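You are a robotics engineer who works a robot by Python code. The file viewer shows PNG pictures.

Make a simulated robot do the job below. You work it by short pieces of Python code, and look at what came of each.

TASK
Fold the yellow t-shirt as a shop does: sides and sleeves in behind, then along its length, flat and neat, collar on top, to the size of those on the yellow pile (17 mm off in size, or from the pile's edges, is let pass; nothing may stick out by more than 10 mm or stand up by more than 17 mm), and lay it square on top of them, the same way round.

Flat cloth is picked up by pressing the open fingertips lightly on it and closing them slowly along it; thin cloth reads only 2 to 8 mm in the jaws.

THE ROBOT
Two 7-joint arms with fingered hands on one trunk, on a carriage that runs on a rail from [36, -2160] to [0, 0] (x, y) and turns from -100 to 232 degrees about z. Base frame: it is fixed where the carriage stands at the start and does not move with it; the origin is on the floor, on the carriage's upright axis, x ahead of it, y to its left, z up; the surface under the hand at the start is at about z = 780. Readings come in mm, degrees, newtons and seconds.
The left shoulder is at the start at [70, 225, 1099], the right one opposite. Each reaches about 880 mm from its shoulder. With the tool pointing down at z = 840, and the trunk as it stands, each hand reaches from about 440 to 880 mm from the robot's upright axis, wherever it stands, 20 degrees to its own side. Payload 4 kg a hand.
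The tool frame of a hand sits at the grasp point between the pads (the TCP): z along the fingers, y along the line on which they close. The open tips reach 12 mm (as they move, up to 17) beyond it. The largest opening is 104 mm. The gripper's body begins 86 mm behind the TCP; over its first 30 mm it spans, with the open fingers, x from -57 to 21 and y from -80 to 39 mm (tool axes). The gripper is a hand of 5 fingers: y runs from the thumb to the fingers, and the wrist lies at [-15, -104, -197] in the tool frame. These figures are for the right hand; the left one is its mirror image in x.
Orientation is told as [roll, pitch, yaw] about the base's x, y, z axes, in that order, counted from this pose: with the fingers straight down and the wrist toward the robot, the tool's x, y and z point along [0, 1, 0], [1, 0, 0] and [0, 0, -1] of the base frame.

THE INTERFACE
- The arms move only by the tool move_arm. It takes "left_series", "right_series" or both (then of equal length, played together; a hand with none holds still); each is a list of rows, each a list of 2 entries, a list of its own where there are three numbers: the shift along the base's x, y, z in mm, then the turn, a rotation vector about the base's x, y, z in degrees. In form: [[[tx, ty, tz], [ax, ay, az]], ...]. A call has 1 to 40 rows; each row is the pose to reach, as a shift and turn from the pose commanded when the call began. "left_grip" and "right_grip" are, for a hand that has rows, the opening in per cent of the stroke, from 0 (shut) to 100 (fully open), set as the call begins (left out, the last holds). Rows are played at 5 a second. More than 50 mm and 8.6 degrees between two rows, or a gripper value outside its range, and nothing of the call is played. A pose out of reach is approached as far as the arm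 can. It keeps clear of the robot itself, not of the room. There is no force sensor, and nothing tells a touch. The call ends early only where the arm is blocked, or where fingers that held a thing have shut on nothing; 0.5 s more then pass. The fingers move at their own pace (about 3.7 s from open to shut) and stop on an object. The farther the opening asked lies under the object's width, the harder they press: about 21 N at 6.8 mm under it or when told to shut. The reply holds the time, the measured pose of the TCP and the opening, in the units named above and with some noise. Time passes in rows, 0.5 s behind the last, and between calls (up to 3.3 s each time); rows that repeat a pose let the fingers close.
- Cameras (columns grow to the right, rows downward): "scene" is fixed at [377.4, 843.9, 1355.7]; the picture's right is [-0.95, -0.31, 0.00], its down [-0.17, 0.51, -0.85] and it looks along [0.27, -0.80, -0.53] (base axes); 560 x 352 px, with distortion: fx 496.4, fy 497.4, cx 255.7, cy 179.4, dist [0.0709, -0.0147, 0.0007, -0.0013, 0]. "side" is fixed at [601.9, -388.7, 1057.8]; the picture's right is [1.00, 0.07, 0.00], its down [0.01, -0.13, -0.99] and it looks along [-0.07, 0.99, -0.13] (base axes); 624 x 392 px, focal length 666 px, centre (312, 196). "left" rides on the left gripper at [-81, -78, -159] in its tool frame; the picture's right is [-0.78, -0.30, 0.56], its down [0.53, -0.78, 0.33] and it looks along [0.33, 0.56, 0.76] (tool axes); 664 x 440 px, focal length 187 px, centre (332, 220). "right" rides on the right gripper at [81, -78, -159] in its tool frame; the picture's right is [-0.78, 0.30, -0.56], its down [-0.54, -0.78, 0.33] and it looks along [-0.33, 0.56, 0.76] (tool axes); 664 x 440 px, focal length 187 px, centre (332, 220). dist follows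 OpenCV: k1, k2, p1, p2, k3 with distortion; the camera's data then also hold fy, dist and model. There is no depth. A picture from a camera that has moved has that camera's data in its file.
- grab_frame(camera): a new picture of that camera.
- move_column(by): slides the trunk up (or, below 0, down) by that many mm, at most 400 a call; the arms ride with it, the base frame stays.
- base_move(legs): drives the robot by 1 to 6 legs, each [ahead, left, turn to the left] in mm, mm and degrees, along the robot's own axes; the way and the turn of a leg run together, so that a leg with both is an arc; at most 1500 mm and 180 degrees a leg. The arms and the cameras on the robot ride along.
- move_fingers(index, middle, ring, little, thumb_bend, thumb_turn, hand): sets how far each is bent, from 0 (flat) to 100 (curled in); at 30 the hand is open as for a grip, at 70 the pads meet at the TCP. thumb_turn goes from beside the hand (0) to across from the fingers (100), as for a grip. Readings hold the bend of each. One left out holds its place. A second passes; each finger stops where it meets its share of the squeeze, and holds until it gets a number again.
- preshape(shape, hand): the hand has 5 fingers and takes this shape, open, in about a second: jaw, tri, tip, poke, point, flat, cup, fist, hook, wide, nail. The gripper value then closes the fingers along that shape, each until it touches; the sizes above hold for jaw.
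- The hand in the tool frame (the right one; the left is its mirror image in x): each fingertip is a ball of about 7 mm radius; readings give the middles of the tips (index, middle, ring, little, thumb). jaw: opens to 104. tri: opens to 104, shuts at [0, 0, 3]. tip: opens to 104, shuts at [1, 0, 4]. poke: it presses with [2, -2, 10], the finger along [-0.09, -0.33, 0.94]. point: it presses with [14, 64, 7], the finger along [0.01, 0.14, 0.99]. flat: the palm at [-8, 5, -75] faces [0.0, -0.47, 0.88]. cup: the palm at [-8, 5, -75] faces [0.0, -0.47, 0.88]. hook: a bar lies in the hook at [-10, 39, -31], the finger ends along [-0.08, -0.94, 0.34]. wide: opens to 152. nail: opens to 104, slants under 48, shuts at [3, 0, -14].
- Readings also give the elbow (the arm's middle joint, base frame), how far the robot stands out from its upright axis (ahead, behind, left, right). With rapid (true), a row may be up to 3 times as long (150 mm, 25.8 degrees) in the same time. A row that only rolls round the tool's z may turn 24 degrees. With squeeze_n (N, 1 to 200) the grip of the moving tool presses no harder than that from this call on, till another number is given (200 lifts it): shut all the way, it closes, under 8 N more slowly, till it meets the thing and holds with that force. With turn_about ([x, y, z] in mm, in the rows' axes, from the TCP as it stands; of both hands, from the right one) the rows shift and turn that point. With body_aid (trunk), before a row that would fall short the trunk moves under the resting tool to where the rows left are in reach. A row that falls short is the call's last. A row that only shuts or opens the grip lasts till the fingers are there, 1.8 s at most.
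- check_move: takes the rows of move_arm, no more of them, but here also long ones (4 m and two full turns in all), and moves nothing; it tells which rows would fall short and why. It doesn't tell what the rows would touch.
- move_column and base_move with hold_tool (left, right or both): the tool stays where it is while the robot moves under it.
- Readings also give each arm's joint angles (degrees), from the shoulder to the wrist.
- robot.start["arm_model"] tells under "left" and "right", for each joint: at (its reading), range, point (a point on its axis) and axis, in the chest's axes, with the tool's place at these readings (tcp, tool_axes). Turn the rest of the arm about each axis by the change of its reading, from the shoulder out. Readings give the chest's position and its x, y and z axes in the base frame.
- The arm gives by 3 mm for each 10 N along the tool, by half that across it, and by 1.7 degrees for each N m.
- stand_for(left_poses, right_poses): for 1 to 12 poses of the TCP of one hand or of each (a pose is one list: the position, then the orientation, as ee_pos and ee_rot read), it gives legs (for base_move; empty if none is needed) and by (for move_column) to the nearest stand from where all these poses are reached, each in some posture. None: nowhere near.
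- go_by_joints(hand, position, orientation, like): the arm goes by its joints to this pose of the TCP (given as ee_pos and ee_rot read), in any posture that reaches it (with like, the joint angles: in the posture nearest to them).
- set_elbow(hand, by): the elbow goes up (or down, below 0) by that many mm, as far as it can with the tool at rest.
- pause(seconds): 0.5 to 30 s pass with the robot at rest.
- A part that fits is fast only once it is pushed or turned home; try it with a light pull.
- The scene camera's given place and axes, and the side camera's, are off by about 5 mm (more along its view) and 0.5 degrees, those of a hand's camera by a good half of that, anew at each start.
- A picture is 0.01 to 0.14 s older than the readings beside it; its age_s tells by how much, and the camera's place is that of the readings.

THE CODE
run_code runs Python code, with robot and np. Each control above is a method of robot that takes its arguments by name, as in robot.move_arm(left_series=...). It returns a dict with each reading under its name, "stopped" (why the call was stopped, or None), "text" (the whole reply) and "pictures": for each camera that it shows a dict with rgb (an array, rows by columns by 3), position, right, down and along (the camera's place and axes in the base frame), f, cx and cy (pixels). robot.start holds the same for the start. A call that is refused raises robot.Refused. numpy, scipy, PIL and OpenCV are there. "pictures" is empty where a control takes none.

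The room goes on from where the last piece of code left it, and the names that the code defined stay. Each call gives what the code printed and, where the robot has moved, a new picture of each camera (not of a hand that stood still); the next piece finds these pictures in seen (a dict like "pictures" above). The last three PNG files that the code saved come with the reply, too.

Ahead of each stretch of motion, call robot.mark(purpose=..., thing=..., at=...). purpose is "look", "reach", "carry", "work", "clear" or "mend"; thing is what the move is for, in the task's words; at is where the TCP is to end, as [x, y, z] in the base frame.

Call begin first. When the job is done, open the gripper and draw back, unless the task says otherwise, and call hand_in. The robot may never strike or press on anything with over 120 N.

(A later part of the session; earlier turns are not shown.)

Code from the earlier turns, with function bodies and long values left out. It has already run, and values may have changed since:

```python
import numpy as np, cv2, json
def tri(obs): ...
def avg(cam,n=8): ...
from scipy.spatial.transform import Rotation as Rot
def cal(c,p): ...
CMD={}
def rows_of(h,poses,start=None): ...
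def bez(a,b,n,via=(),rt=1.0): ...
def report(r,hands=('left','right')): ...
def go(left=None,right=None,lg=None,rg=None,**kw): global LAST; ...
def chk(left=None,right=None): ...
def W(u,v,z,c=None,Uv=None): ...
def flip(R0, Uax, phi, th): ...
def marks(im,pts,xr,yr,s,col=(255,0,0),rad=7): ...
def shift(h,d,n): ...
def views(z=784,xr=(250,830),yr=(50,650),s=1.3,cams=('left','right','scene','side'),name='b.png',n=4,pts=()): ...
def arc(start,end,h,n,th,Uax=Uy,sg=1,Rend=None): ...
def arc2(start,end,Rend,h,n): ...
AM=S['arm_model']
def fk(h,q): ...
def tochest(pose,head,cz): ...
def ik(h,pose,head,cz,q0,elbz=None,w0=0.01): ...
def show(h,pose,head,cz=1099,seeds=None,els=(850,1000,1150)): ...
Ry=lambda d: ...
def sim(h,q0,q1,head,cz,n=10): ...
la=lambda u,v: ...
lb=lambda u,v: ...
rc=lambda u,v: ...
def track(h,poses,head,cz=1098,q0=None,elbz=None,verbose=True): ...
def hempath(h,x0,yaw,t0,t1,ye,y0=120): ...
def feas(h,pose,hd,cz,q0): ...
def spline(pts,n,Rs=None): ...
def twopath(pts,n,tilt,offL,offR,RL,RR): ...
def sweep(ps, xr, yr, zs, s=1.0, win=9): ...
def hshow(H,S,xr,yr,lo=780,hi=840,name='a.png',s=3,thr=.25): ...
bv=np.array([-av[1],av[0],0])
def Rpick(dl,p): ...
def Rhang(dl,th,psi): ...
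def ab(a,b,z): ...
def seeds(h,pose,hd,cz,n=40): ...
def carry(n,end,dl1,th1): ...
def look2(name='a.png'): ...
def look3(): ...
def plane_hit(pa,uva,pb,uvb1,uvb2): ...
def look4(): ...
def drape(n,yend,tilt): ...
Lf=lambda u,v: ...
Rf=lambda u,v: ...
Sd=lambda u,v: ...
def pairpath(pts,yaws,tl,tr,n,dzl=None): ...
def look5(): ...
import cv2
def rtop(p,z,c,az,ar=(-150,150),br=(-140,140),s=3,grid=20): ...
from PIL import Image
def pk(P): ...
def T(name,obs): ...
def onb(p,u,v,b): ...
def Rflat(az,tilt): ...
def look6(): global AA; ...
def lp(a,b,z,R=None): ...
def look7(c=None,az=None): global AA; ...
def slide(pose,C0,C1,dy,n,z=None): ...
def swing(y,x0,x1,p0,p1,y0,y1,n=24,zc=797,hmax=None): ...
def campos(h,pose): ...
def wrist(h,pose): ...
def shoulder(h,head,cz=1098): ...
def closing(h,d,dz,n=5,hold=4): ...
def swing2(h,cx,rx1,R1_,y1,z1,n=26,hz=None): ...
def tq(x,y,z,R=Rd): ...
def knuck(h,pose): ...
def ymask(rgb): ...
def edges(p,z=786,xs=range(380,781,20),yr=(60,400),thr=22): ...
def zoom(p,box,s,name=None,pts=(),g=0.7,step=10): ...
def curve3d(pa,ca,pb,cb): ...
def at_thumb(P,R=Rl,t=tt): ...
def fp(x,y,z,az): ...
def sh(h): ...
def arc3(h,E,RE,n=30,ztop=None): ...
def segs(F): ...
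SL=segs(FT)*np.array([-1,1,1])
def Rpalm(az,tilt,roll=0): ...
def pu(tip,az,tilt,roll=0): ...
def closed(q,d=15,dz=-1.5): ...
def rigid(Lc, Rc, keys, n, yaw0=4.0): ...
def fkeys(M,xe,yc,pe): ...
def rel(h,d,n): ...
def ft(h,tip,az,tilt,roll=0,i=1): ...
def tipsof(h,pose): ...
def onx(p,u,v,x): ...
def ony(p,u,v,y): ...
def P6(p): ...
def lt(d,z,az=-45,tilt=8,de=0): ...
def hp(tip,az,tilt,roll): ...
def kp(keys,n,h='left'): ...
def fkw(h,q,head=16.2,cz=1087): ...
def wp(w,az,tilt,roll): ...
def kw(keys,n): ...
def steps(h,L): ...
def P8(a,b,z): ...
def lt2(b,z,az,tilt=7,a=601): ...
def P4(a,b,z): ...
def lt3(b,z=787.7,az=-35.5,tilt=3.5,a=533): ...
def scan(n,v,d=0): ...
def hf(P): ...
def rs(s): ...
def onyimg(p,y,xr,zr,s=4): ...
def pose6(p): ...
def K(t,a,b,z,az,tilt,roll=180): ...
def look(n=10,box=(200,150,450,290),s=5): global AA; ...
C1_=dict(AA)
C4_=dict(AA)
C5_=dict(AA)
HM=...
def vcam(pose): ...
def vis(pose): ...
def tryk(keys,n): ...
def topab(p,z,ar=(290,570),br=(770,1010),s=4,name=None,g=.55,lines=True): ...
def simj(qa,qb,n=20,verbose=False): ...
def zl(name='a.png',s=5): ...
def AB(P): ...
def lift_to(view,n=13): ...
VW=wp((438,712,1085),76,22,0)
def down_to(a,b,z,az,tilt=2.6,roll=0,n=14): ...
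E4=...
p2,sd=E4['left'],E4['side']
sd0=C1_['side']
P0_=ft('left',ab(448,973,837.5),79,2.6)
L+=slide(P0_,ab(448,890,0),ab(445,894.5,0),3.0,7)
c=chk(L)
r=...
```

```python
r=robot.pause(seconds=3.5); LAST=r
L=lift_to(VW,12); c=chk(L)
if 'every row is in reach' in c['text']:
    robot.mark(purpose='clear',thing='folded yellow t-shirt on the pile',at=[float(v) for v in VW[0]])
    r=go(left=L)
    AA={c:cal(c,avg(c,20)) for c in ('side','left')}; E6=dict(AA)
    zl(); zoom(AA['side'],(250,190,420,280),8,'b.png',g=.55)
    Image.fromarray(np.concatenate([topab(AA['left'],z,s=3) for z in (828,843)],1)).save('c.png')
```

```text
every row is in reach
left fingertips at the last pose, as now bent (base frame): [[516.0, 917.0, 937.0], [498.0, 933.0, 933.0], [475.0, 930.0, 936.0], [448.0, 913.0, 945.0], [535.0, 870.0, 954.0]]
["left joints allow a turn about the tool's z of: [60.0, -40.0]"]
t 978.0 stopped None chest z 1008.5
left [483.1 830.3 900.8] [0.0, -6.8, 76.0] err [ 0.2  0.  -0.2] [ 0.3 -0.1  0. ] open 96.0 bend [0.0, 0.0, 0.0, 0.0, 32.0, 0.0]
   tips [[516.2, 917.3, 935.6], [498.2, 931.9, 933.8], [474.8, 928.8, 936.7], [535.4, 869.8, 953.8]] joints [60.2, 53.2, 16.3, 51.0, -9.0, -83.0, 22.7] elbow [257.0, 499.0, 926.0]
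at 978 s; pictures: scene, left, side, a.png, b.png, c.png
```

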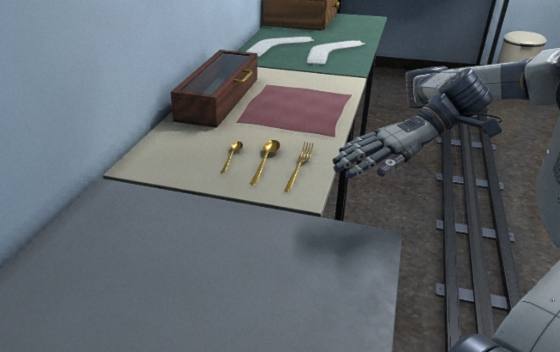

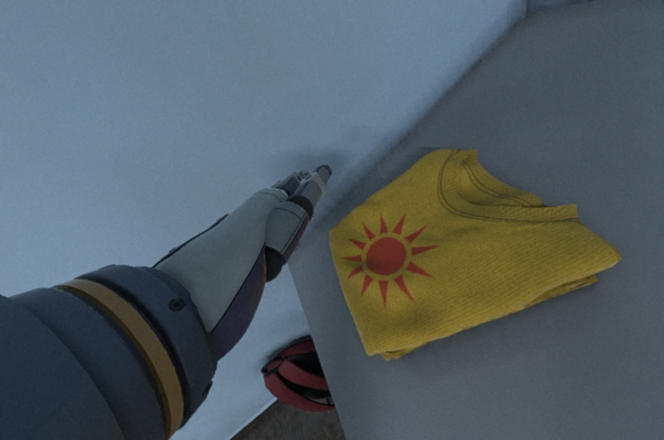

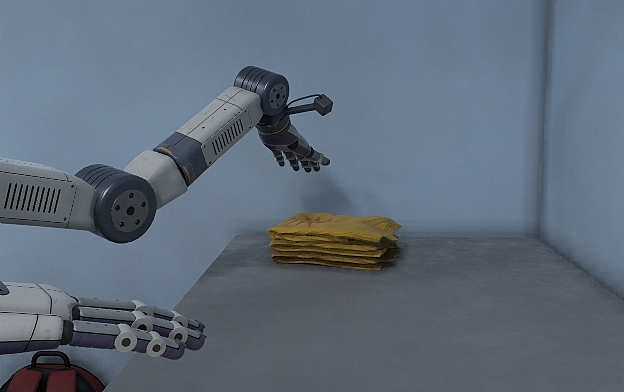

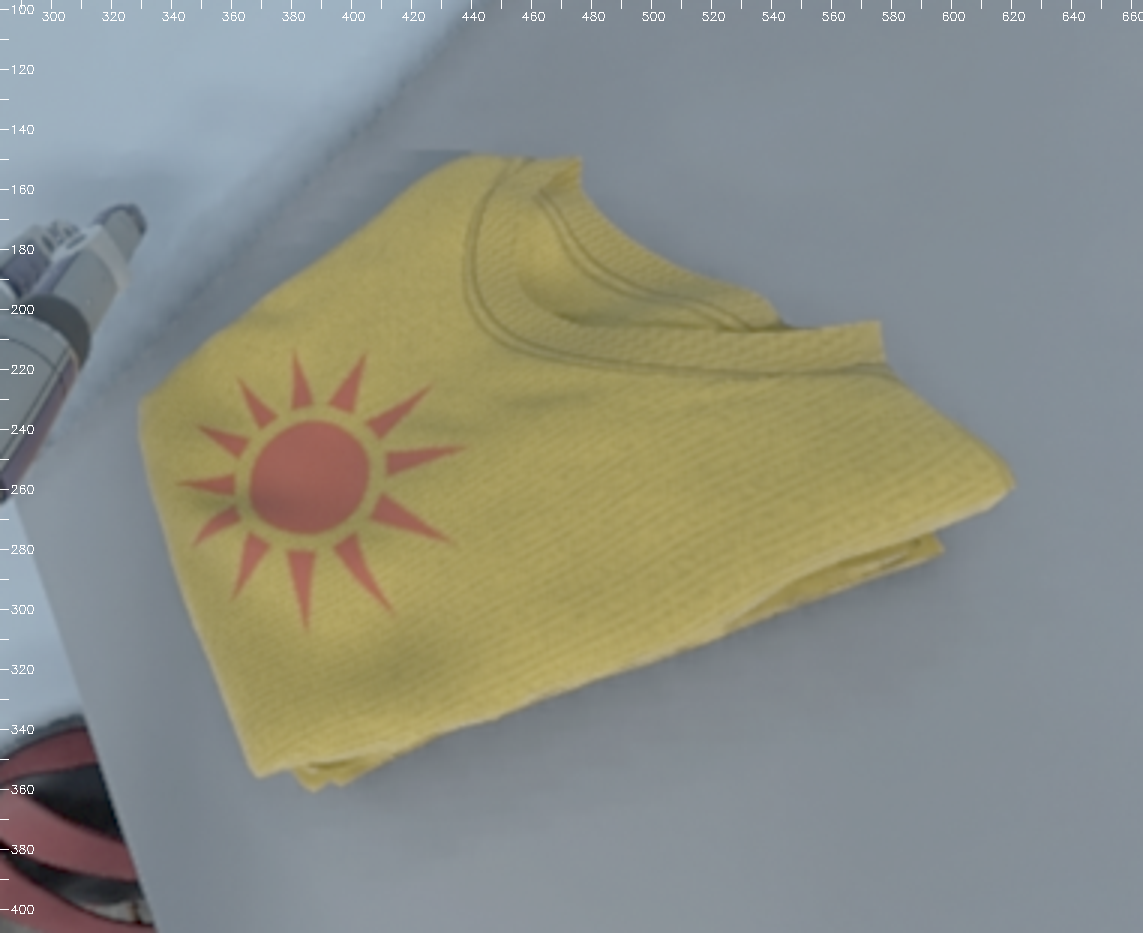

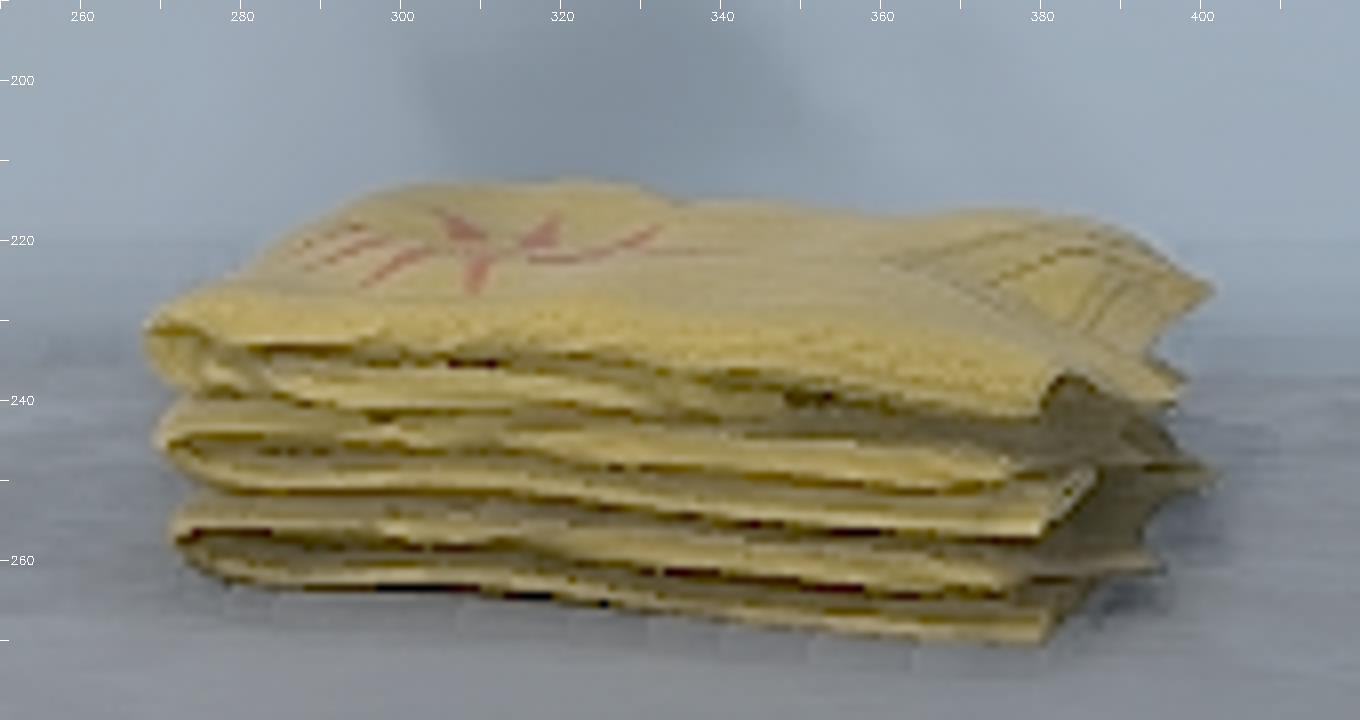

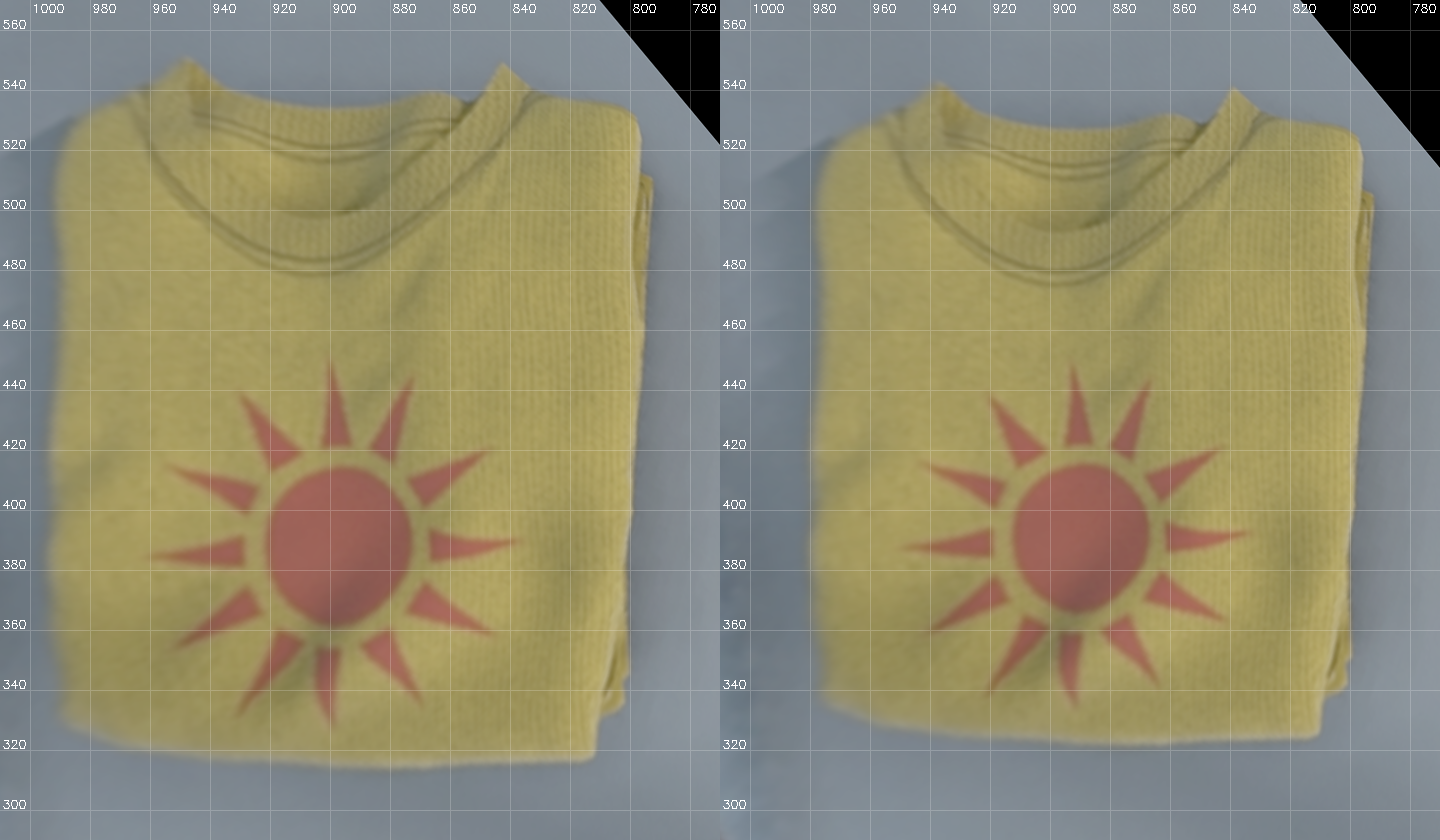

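```python
w0=wrist('left',VW)
opts=[]
for keys in ([[0,*w0,76,22,0],[8,345,765,1085,45,22,28],[16,265,820,1060,14,24,85],[24,230,842,1030,-3,25,148]],
             [[0,*w0,76,22,0],[8,345,765,1070,45,22,28],[16,285,810,1030,14,24,85],[24,260,832,1000,0,22,148]]):
    L=tryk(keys,26); opts.append(L)
    print([(tipsof('left',p)[:,2].min().round(),tipsof('left',p)[:,1].max().round()) for p in L[::3]],AB(vcam(L[-1])['position']),vcam(L[-1])['position'].round(),vis(L[-1]))
    o=track('left',L[::4]+L[-1:],-0.5,cz=1008,verbose=False); print([q.round().astype(int).tolist() for q,e,el in o[-3:]])
```

```text
(np.float64(17.6), np.float64(9.3)) left hand would fall short: row 23, 24, 25, 26 (row 23: joint 7 at its end (1 is at the shoulder); short by 16.0 mm and 10.0 degrees; another posture of the arm reaches the last pose; with body_aid th
[(np.float64(931.0), np.float64(935.0)), (np.float64(932.0), np.float64(944.0)), (np.float64(931.0), np.float64(952.0)), (np.float64(930.0), np.float64(956.0)), (np.float64(922.0), np.float64(957.0)), (np.float64(917.0), np.float64(943.0)), (np.float64(923.0), np.float64(925.0)), (np.float64(935.0), np.float64(922.0)), (np.float64(948.0), np.float64(914.0))] [117.2 961.1 982.7] [258. 933. 983.] 1.0
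[[37, 70, 41, 40, 62, -56, -166], [-18, 75, 57, 60, 90, -40, -172], [-29, 74, 63, 66, 90, -36, -172]]
(np.float64(16.7), np.float64(9.4)) left hand would fall short: row 23, 24, 25, 26 (row 23: joint 7 at its end (1 is at the shoulder); short by 15.0 mm and 9.0 degrees; another posture of the arm reaches the last pose; with body_aid the
[(np.float64(931.0), np.float64(935.0)), (np.float64(927.0), np.float64(945.0)), (np.float64(920.0), np.float64(952.0)), (np.float64(912.0), np.float64(954.0)), (np.float64(897.0), np.float64(950.0)), (np.float64(888.0), np.float64(932.0)), (np.float64(892.0), np.float64(916.0)), (np.float64(907.0), np.float64(915.0)), (np.float64(928.0), np.float64(912.0))] [145.8 956.6 954. ] [286. 925. 954.] 1.0
[[32, 67, 41, 43, 64, -50, -164], [-9, 74, 46, 59, 90, -32, -172], [-20, 74, 51, 64, 90, -27, -172]]
at 978 s; pictures: scene, side
```

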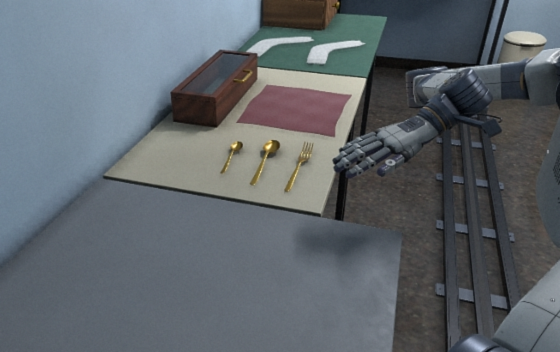

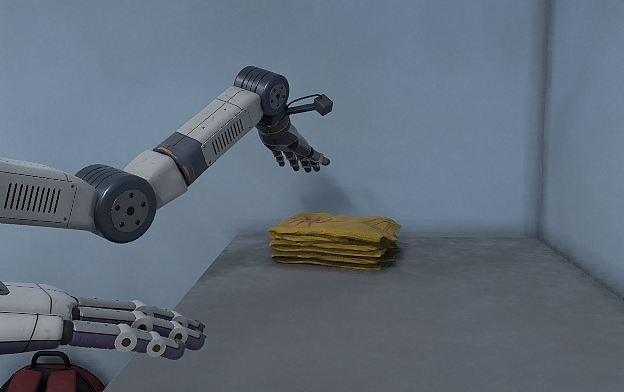

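```python
GL=np.array([ab(a,b,835) for a in np.linspace(340,520,7) for b in (975,1000)])
def visL(pose):
    c=vcam(pose); d=GL-c['position']; zc=d@c['along']; u=332+187*(d@c['right'])/zc; v=220+187*(d@c['down'])/zc
    ok=(zc>0)&(u>10)&(u<654)&(v>10)&(v<430)&np.array([cv2.pointPolygonTest(HM,(float(a),float(b)),True)<-4 for a,b in zip(u,v)])
    return ok.mean()
out=[]
sh=shoulder('left',-.5,1008)
for az in range(-10,171,15):
  for tilt in (10,25,40,55,70):
    for roll in (-40,-20,0,25,50,75,100):
      for ang in (50,58,66,74):
        for wz in (1080,1130,1170):
            hr=np.sqrt(642**2-(wz-1008)**2); w=np.array([sh[0]+hr*np.cos(np.radians(ang)),sh[1]+hr*np.sin(np.radians(ang)),wz])
            p=wp(w,az,tilt,roll); tp=tipsof('left',p); cp=vcam(p)['position']
            if tp[:,2].min()<900 or tp[:,1].max()>965 or cp[1]>950: continue
            hid=(975-cp@bv)*18/(cp[2]-848)
            if hid>6.5: continue
            v=visL(p)
            if v<0.99: continue
            ang_=np.degrees(Rot.from_matrix(p[1]@VW[1].T).magnitude())
            out.append((round(hid,1),round(np.linalg.norm(cp-ab(480,980,835))),round(ang_),az,tilt,roll,w.round().tolist(),AB(cp).round().tolist()))
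print(len(out))
qn=np.array(LAST['left_joint angles'])
k=0
for o in sorted(out,key=lambda t:t[0]+t[1]/100+t[2]/40):
    p=wp(o[6],*o[3:6]); q,e,el=ik('left',p,-.5,1008,qn,None); rg=np.array(AM['left']['range']); m=np.minimum(q-rg[:,0],rg[:,1]-q).min()
    if e<.5 and m>6 and q[1]<80: print(o,q.round().astype(int)); k+=1
    if k>9: break
```

```text
98
(np.float64(1.3), 473, 86, 125, 55, -40, [243.0, 822.0, 1170.0], [140.0, 952.0, 1163.0]) [ 87  69  21  34 -21 -99  80]
(np.float64(1.8), 455, 74, 110, 55, -40, [243.0, 822.0, 1170.0], [166.0, 944.0, 1163.0]) [  87   69   22   34  -16 -100   67]
(np.float64(2.1), 442, 71, 125, 55, -20, [243.0, 822.0, 1170.0], [166.0, 940.0, 1144.0]) [  85   70   18   34  -19 -108   62]
(np.float64(1.6), 460, 84, 140, 55, -20, [243.0, 822.0, 1170.0], [141.0, 949.0, 1144.0]) [  86   70   18   34  -23 -109   75]
(np.float64(2.8), 398, 64, 125, 40, -20, [325.0, 792.0, 1170.0], [247.0, 927.0, 1154.0]) [ 86  64  12  35 -27 -99  66]
(np.float64(1.5), 460, 94, 125, 70, -40, [243.0, 822.0, 1170.0], [143.0, 950.0, 1147.0]) [  89   67   26   34  -18 -109   84]
(np.float64(2.3), 417, 86, 125, 55, -40, [325.0, 792.0, 1170.0], [225.0, 935.0, 1163.0]) [  87   61   20   35  -23 -100   87]
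(np.float64(2.8), 403, 74, 110, 55, -40, [325.0, 792.0, 1170.0], [252.0, 926.0, 1163.0]) [  87   61   21   35  -19 -100   74]
(np.float64(2.7), 441, 63, 95, 55, -40, [243.0, 822.0, 1170.0], [190.0, 928.0, 1163.0]) [  87   69   22   35  -11 -102   53]
(np.float64(3.0), 428, 59, 110, 55, -20, [243.0, 822.0, 1170.0], [188.0, 925.0, 1144.0]) [  85   70   18   35  -15 -108   49]
at 978 s; pictures: none, as the robot has not moved
```

```python
for cfg in [((320,785,1150),125,42,-22),((320,785,1150),112,52,-35),((300,795,1150),118,48,-30)]:
    L=kw([[0,*w0,76,22,0],[6,385,738,1125,95,36,cfg[3]*.45],[14,*cfg[0],*cfg[1:]]],14)
    P=[p[0]+SL@p[1].T for p in L]; cp=vcam(L[-1])['position']
    print(cfg,steps('left',L),'zmin',min(q[:,2].min() for q in P).round(),'ymax',max(q[:,1].max() for q in P).round(),AB(cp),visL(L[-1]),vis(L[-1]),robot.check_move(left_series=rows_of('left',L))['text'][:60])
```

```text
((320, 785, 1150), 125, 42, -22) (np.float64(15.4), np.float64(5.1)) zmin 921.0 ymax 946.0 [ 242.2  920.5 1134.8] 1.0 0.71 every row is in reach
left fingertips at the last pose, as n
((320, 785, 1150), 112, 52, -35) (np.float64(12.9), np.float64(5.8)) zmin 910.0 ymax 932.0 [ 250.6  917.2 1141. ] 1.0 1.0 every row is in reach
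left fingertips at the last pose, as n
((300, 795, 1150), 118, 48, -30) (np.float64(15.4), np.float64(5.4)) zmin 918.0 ymax 949.0 [ 225.   926.2 1139.5] 1.0 0.9 every row is in reach
left fingertips at the last pose, as n
at 978 s; pictures: scene, side
```

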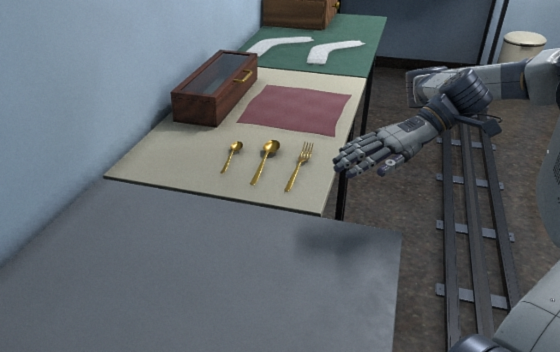

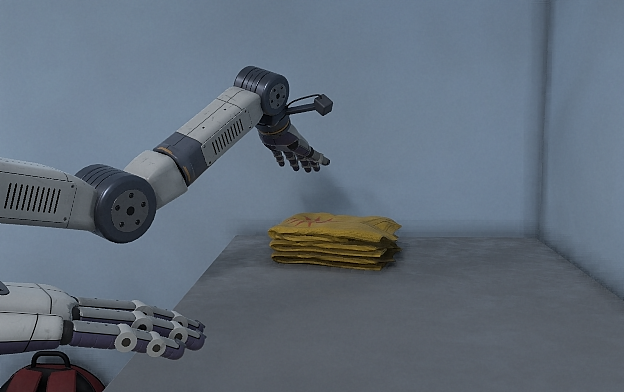

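```python
cfg=((318,785,1150),112,52,-35)
L=kw([[0,*w0,76,22,0],[6,385,738,1125,95,36,cfg[3]*.45],[14,*cfg[0],*cfg[1:]]],14)
robot.mark(purpose='look',thing='far side of the folded yellow t-shirt on the pile',at=[float(v) for v in L[-1][0]])
r=go(left=L)
AA={c:cal(c,avg(c,30)) for c in ('side','left')}; E7=dict(AA)
zl()
Image.fromarray(np.concatenate([topab(AA['left'],z,ar=(280,580),s=3) for z in (828,845)],1)).save('c.png')
```

```text
["left joints allow a turn about the tool's z of: [130.0, -10.0]"]
t 981.3 stopped None chest z 1008.5
left [379.6 854.1 946.9] [-23.2, 26.7, 129.8] err [-0.  -0.2 -0. ] [ 0.1  0.2 -0.1] open 96.0 bend [0.0, 0.0, 0.0, 0.0, 32.0, 0.0]
   tips [[318.0, 929.5, 927.1], [301.7, 920.6, 913.1], [291.2, 899.3, 912.2], [345.1, 926.0, 974.1]] joints [75.9, 59.8, 29.1, 43.4, -20.0, -102.2, 68.3] elbow [236.0, 522.0, 986.0]
at 981 s; pictures: scene, left, side, a.png, c.png
```

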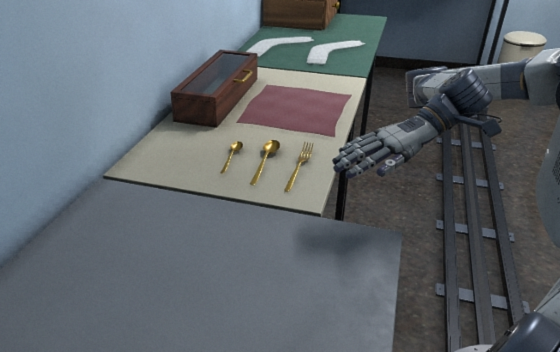

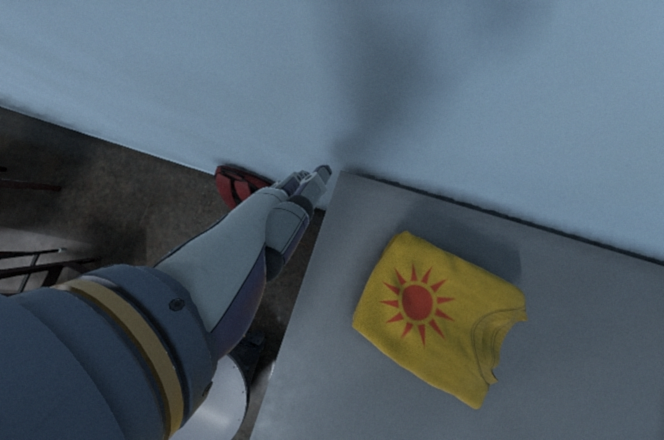

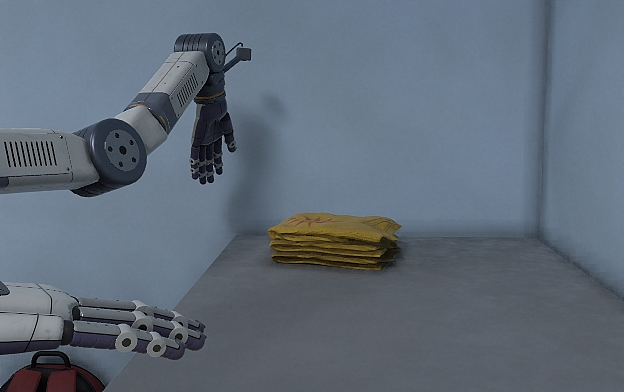

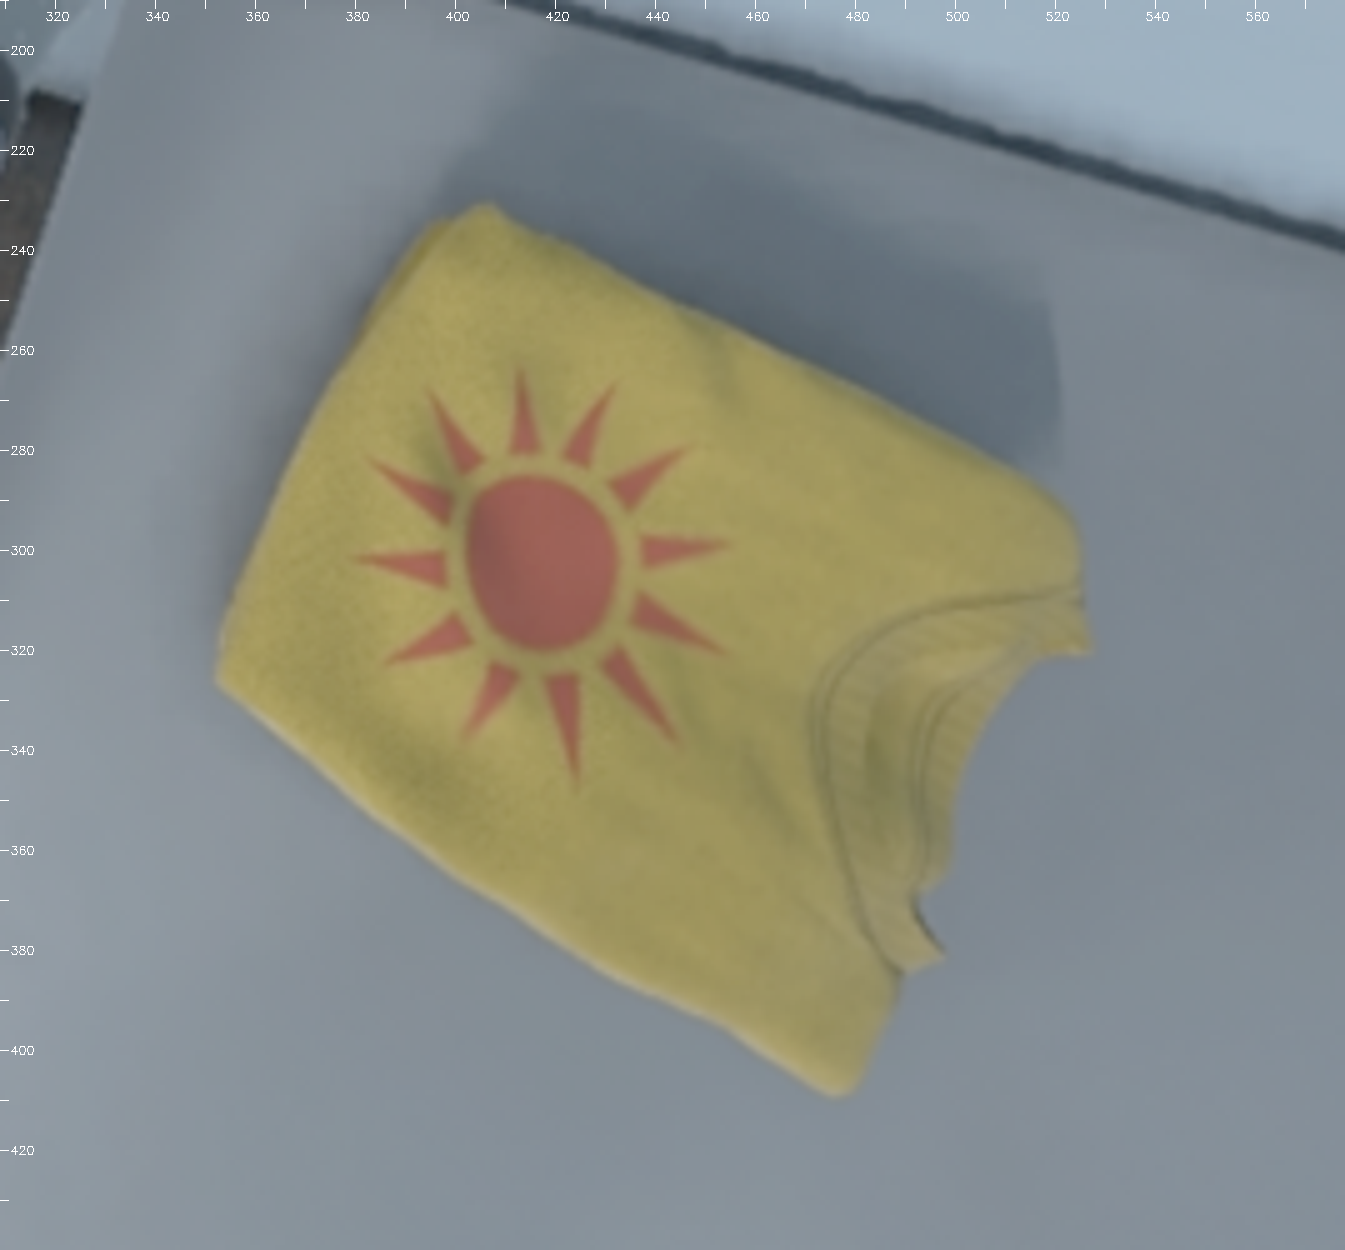

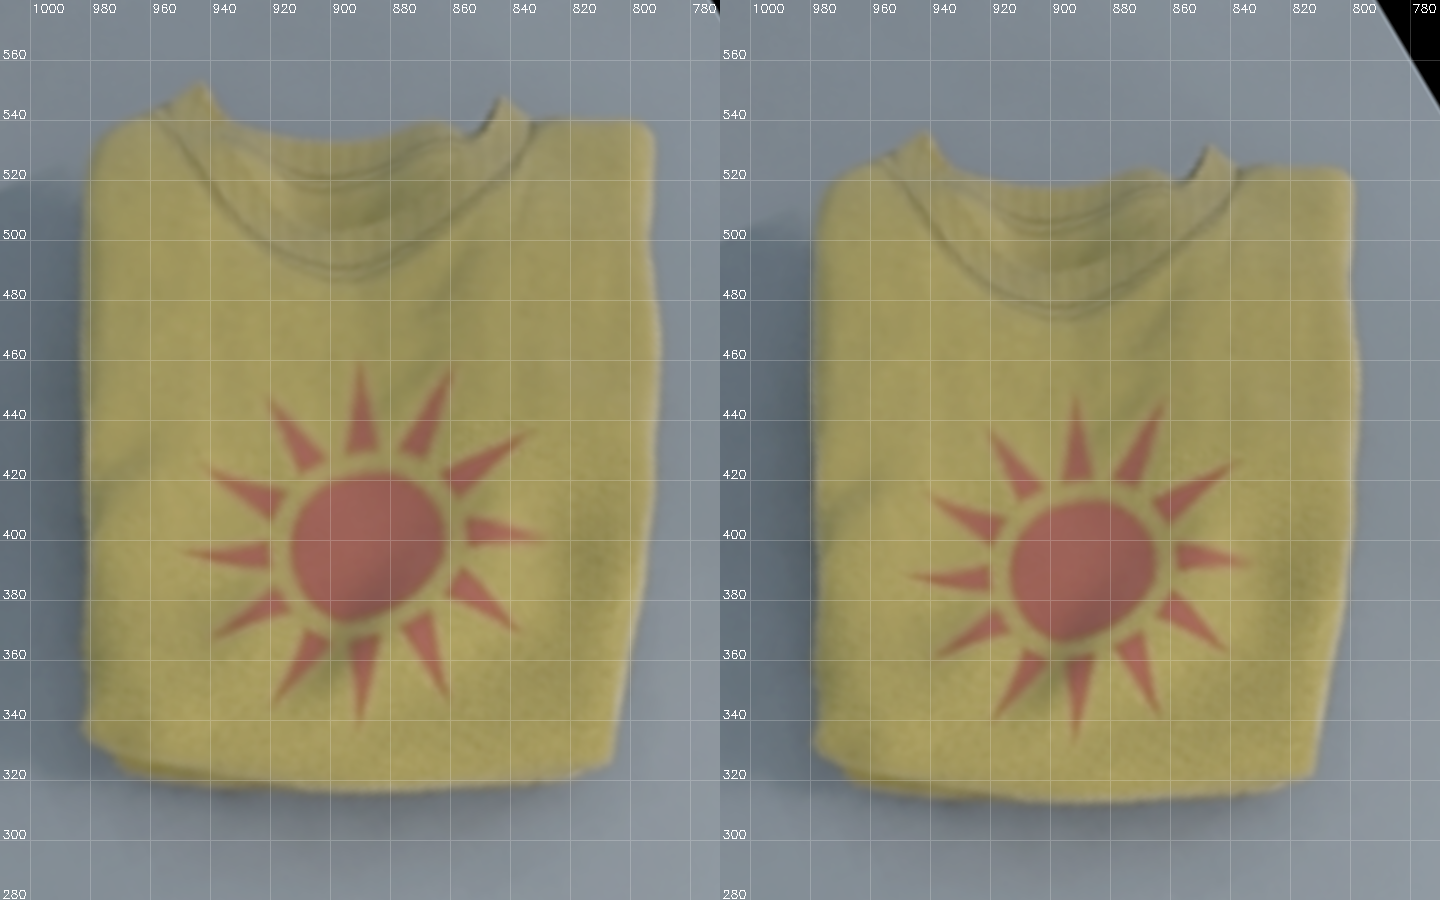

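```python
pa,pb=E6['left'],E7['left']
pairs={'nose ray':((347,279),(378.5,302)),'r1':((360,298),(385.5,323)),'r2':((385,308),(401.5,338.5)),'r3':((415,302.5),(424,348)),'r4':((434,278),(445.5,340)),'c1':((439,246),(455,321.5)),'c2':((428,225),(456,299)),'l1':((405,213.5),(448,278.5)),'l2':((381,213),(433,265)),'l3':((361.5,222),(412.5,262.5)),'l4':((348,238),(393.5,266)),'l5':((341,258),(381.5,280.5)),
'L tip':((477,149),(527.5,320.5)),'R tip':((576.5,204),(498,381)),'R sh':((621,259),(477,409.5)),'R nose':((368,356),(352,326)),'L nose':((329.5,231),(406,230.5))}
for k,(a,b) in pairs.items():
    P,e=tri([(pa,*a),(pb,*b)]); print(k,AB(P),np.abs(e).max())
Hh,Sc=sweep([pa,pb],(420,700),(700,930),np.arange(820,868,1.0),s=1.0,win=16); hshow(Hh,Sc,(420,700),(700,930),820,868,'a.png',s=4,thr=.4)
zoom(E7['side'],(250,190,420,280),8,'b.png',g=.55)
print([AB(ony(E7['side'],322,212.5,y)).tolist() for y in (870,885,900)])
```

```text
nose ray [339.6 872.8 867.2] 7.9
r1 [352.8 849.9 874.5] 2.3
r2 [375.3 837.  874.5] 5.9
r3 [403.3 835.2 872.3] 13.5
r4 [429.2 852.  857.9] 16.7
c1 [451.6 881.8 828.1] 10.0
c2 [457.6 917.1 804.6] 4.7
l1 [440.2 946.6 802.6] 0.8
l2 [409.  958.2 814.9] 5.1
l3 [375.9 948.2 832.6] 9.1
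l4 [349.2 930.2 843.8] 10.4
l5 [336.  902.4 858.8] 9.8
L tip [547.6 942.5 834.1] 0.5
R tip [550.4 842.7 825.5] 0.3
R sh [525.5 797.6 840.1] 0.3
R nose [322.8 811.1 839.4] 0.2
L nose [332.9 980.6 836.4] 0.2
[[393.7, 938.5, 854.6], [390.6, 953.2, 852.2], [387.5, 967.9, 849.7]]
at 981 s; pictures: a.png, b.png
```

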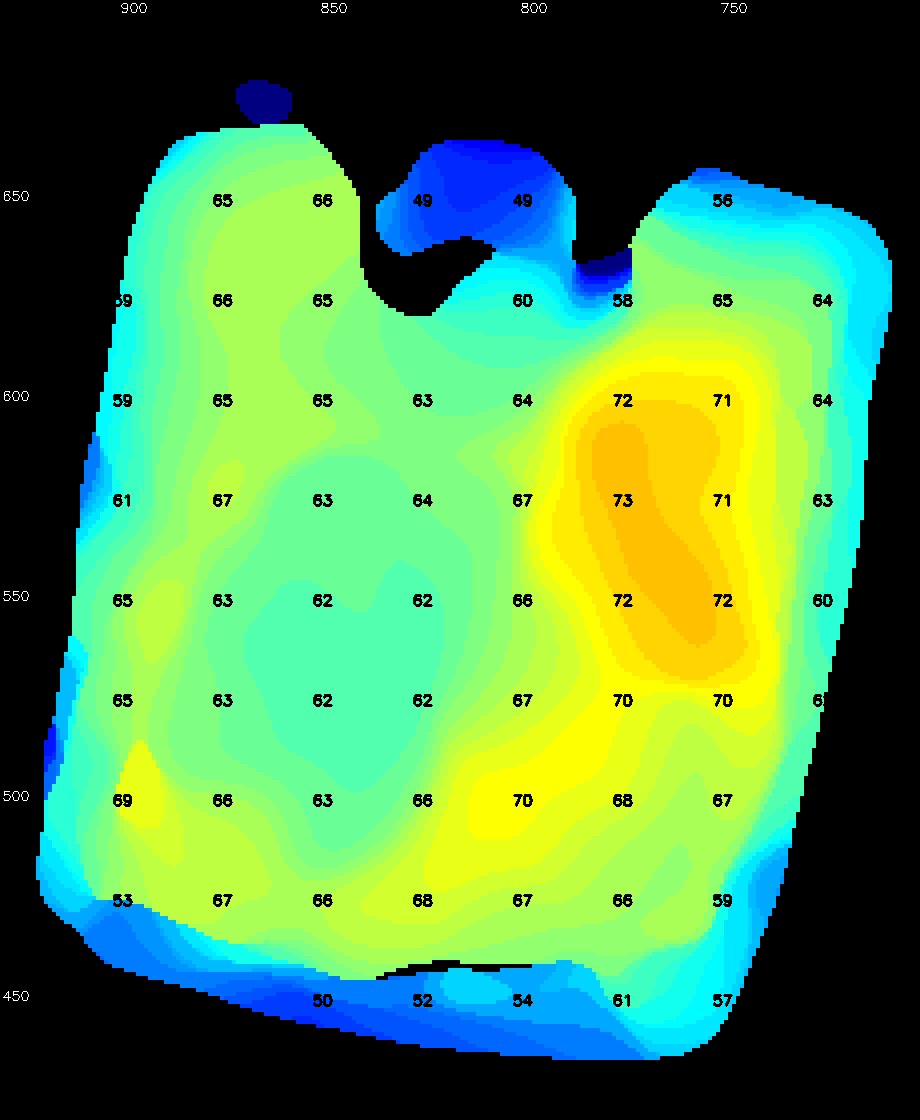

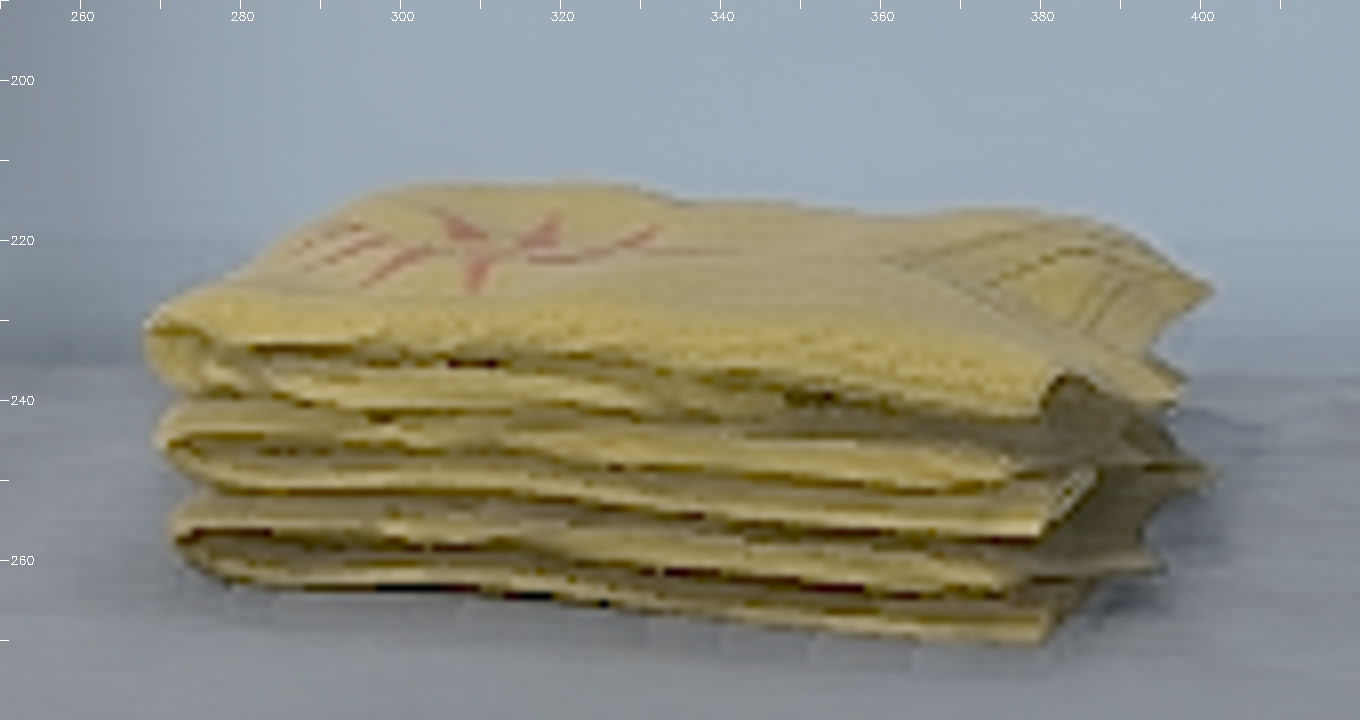

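```python
w1=wrist('left',CMD['left'])
L=kw([[0,*w1,112,52,-35],[10,255,650,1120,100,45,-15]],10)
Rr=[CMD['right']]*10
print(tipsof('left',L[-1]).round().tolist(),steps('left',L)); c=chk(L,Rr)
if 'every row is in reach' in c['text']:
    robot.mark(purpose='clear',thing='folded yellow t-shirt on the pile',at=[float(v) for v in L[-1][0]])
    r=go(L,Rr,lg=100,rg=100)
    print(r['left_shape'],r['right_shape'])
    AA={c:cal(c,avg(c,12)) for c in ('side','left')}
    zoom(AA['side'],(250,190,420,280),8,'b.png',g=.55)
    print(np.abs(AA['side']['rgb'][205:275,262:408].astype(int)-E7['side']['rgb'][205:275,262:408]).mean())
```

```text
[[269.0, 804.0, 904.0], [246.0, 802.0, 892.0], [227.0, 789.0, 895.0], [211.0, 764.0, 910.0], [302.0, 782.0, 942.0]] (np.float64(18.2), np.float64(3.1))
every row is in reach
left fingertips at the last pose, as now bent (base frame): [[268.0, 804.0, 903.0], [247.0, 804.0, 893.0], [228.0, 789.0, 895.0], [211.0, 765.0, 909.0], [301.0, 783.0, 942.0]]
right fingertips at the last pose, as now bent (base frame): [[456.0, 81.0, 892.0], [479.0, 72.0, 895.0], [486.0, 48.0, 896.0], [481.0, 16.0, 900.0], [404.0, 76.0, 905.0]]
["left joints allow a turn about the tool's z of: [170.0, -100.0]", "right joints allow a turn about the tool's z of: [90.0, -240.0]"]
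t 983.7 stopped None chest z 1007.1
left [292.1 706.8 907.2] [-11.4, 17.1, 107.4] err [-0.1 -0.  -0.1] [ 0.2 -0.3  0.1] open 96.0 bend [0.0, 0.0, 0.0, 0.0, 32.0, 0.0]
   tips [[268.4, 803.2, 903.2], [247.2, 803.9, 893.7], [228.3, 789.6, 895.6], [300.9, 783.1, 941.9]] joints [64.3, 34.2, 58.3, 95.0, -53.3, -115.1, 7.7] elbow [323.0, 428.0, 899.0]
right [399.6  20.4 841.8] [0.2, -18.6, 39.2] err [ 0.  -0.3 -0.4] [0. 0. 0.] open 0.0 bend [1.0, 0.0, 0.0, 0.0, 70.0, 0.0]
   tips [[456.3, 80.4, 891.1], [480.0, 71.0, 894.1], [485.8, 47.4, 894.9], [405.2, 75.4, 904.4]] joints [65.1, 31.6, -69.9, 142.1, 32.5, -82.8, 59.4] elbow [341.0, -390.0, 887.1]
flat flat
2.050978473581213
at 984 s; pictures: scene, left, side, b.png
```

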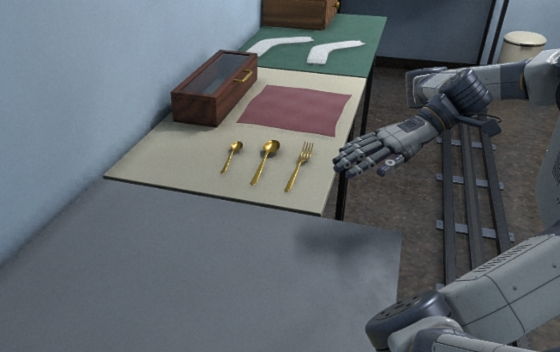

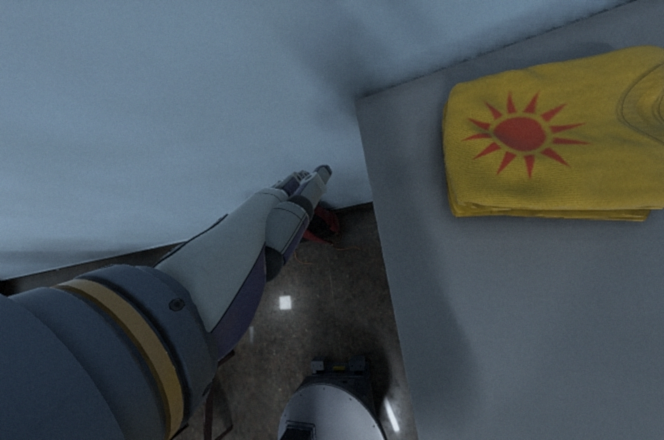

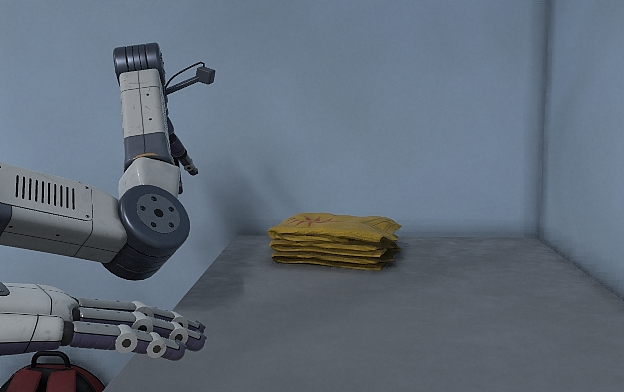

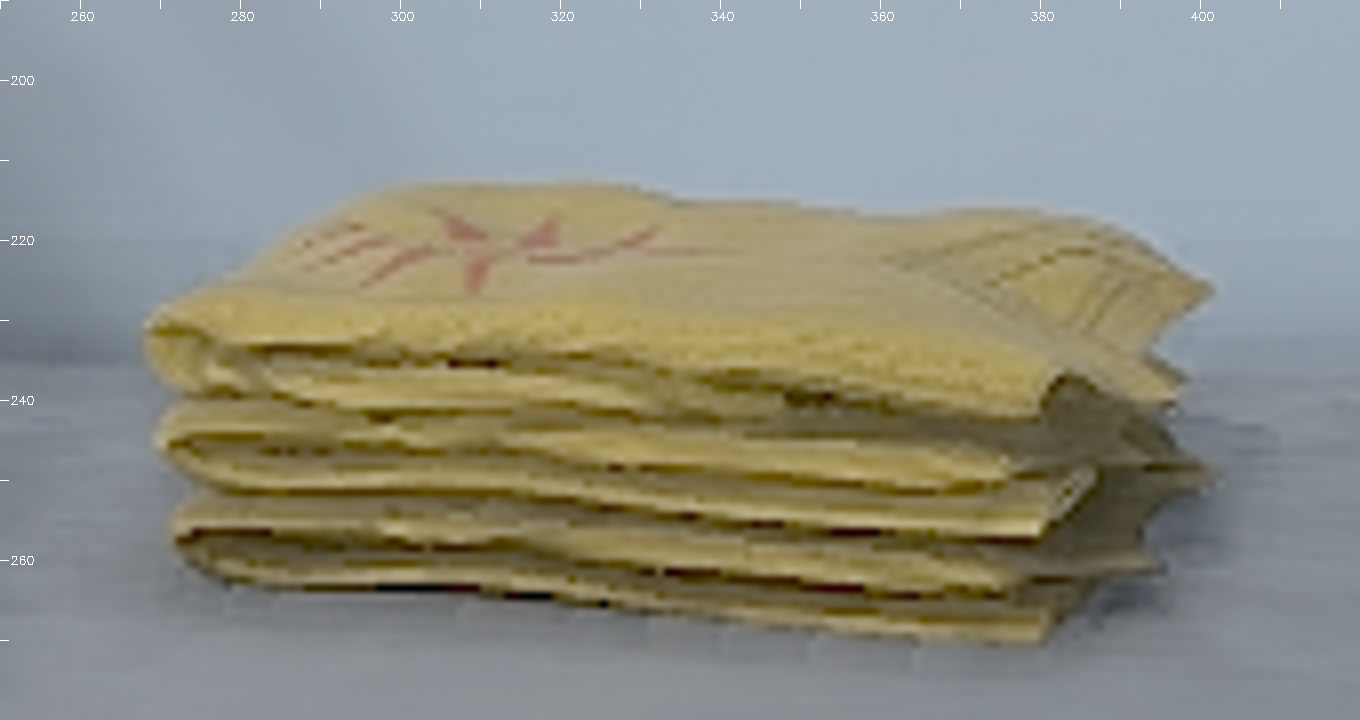

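Request:
hand_in()

```text
Handed in.
```

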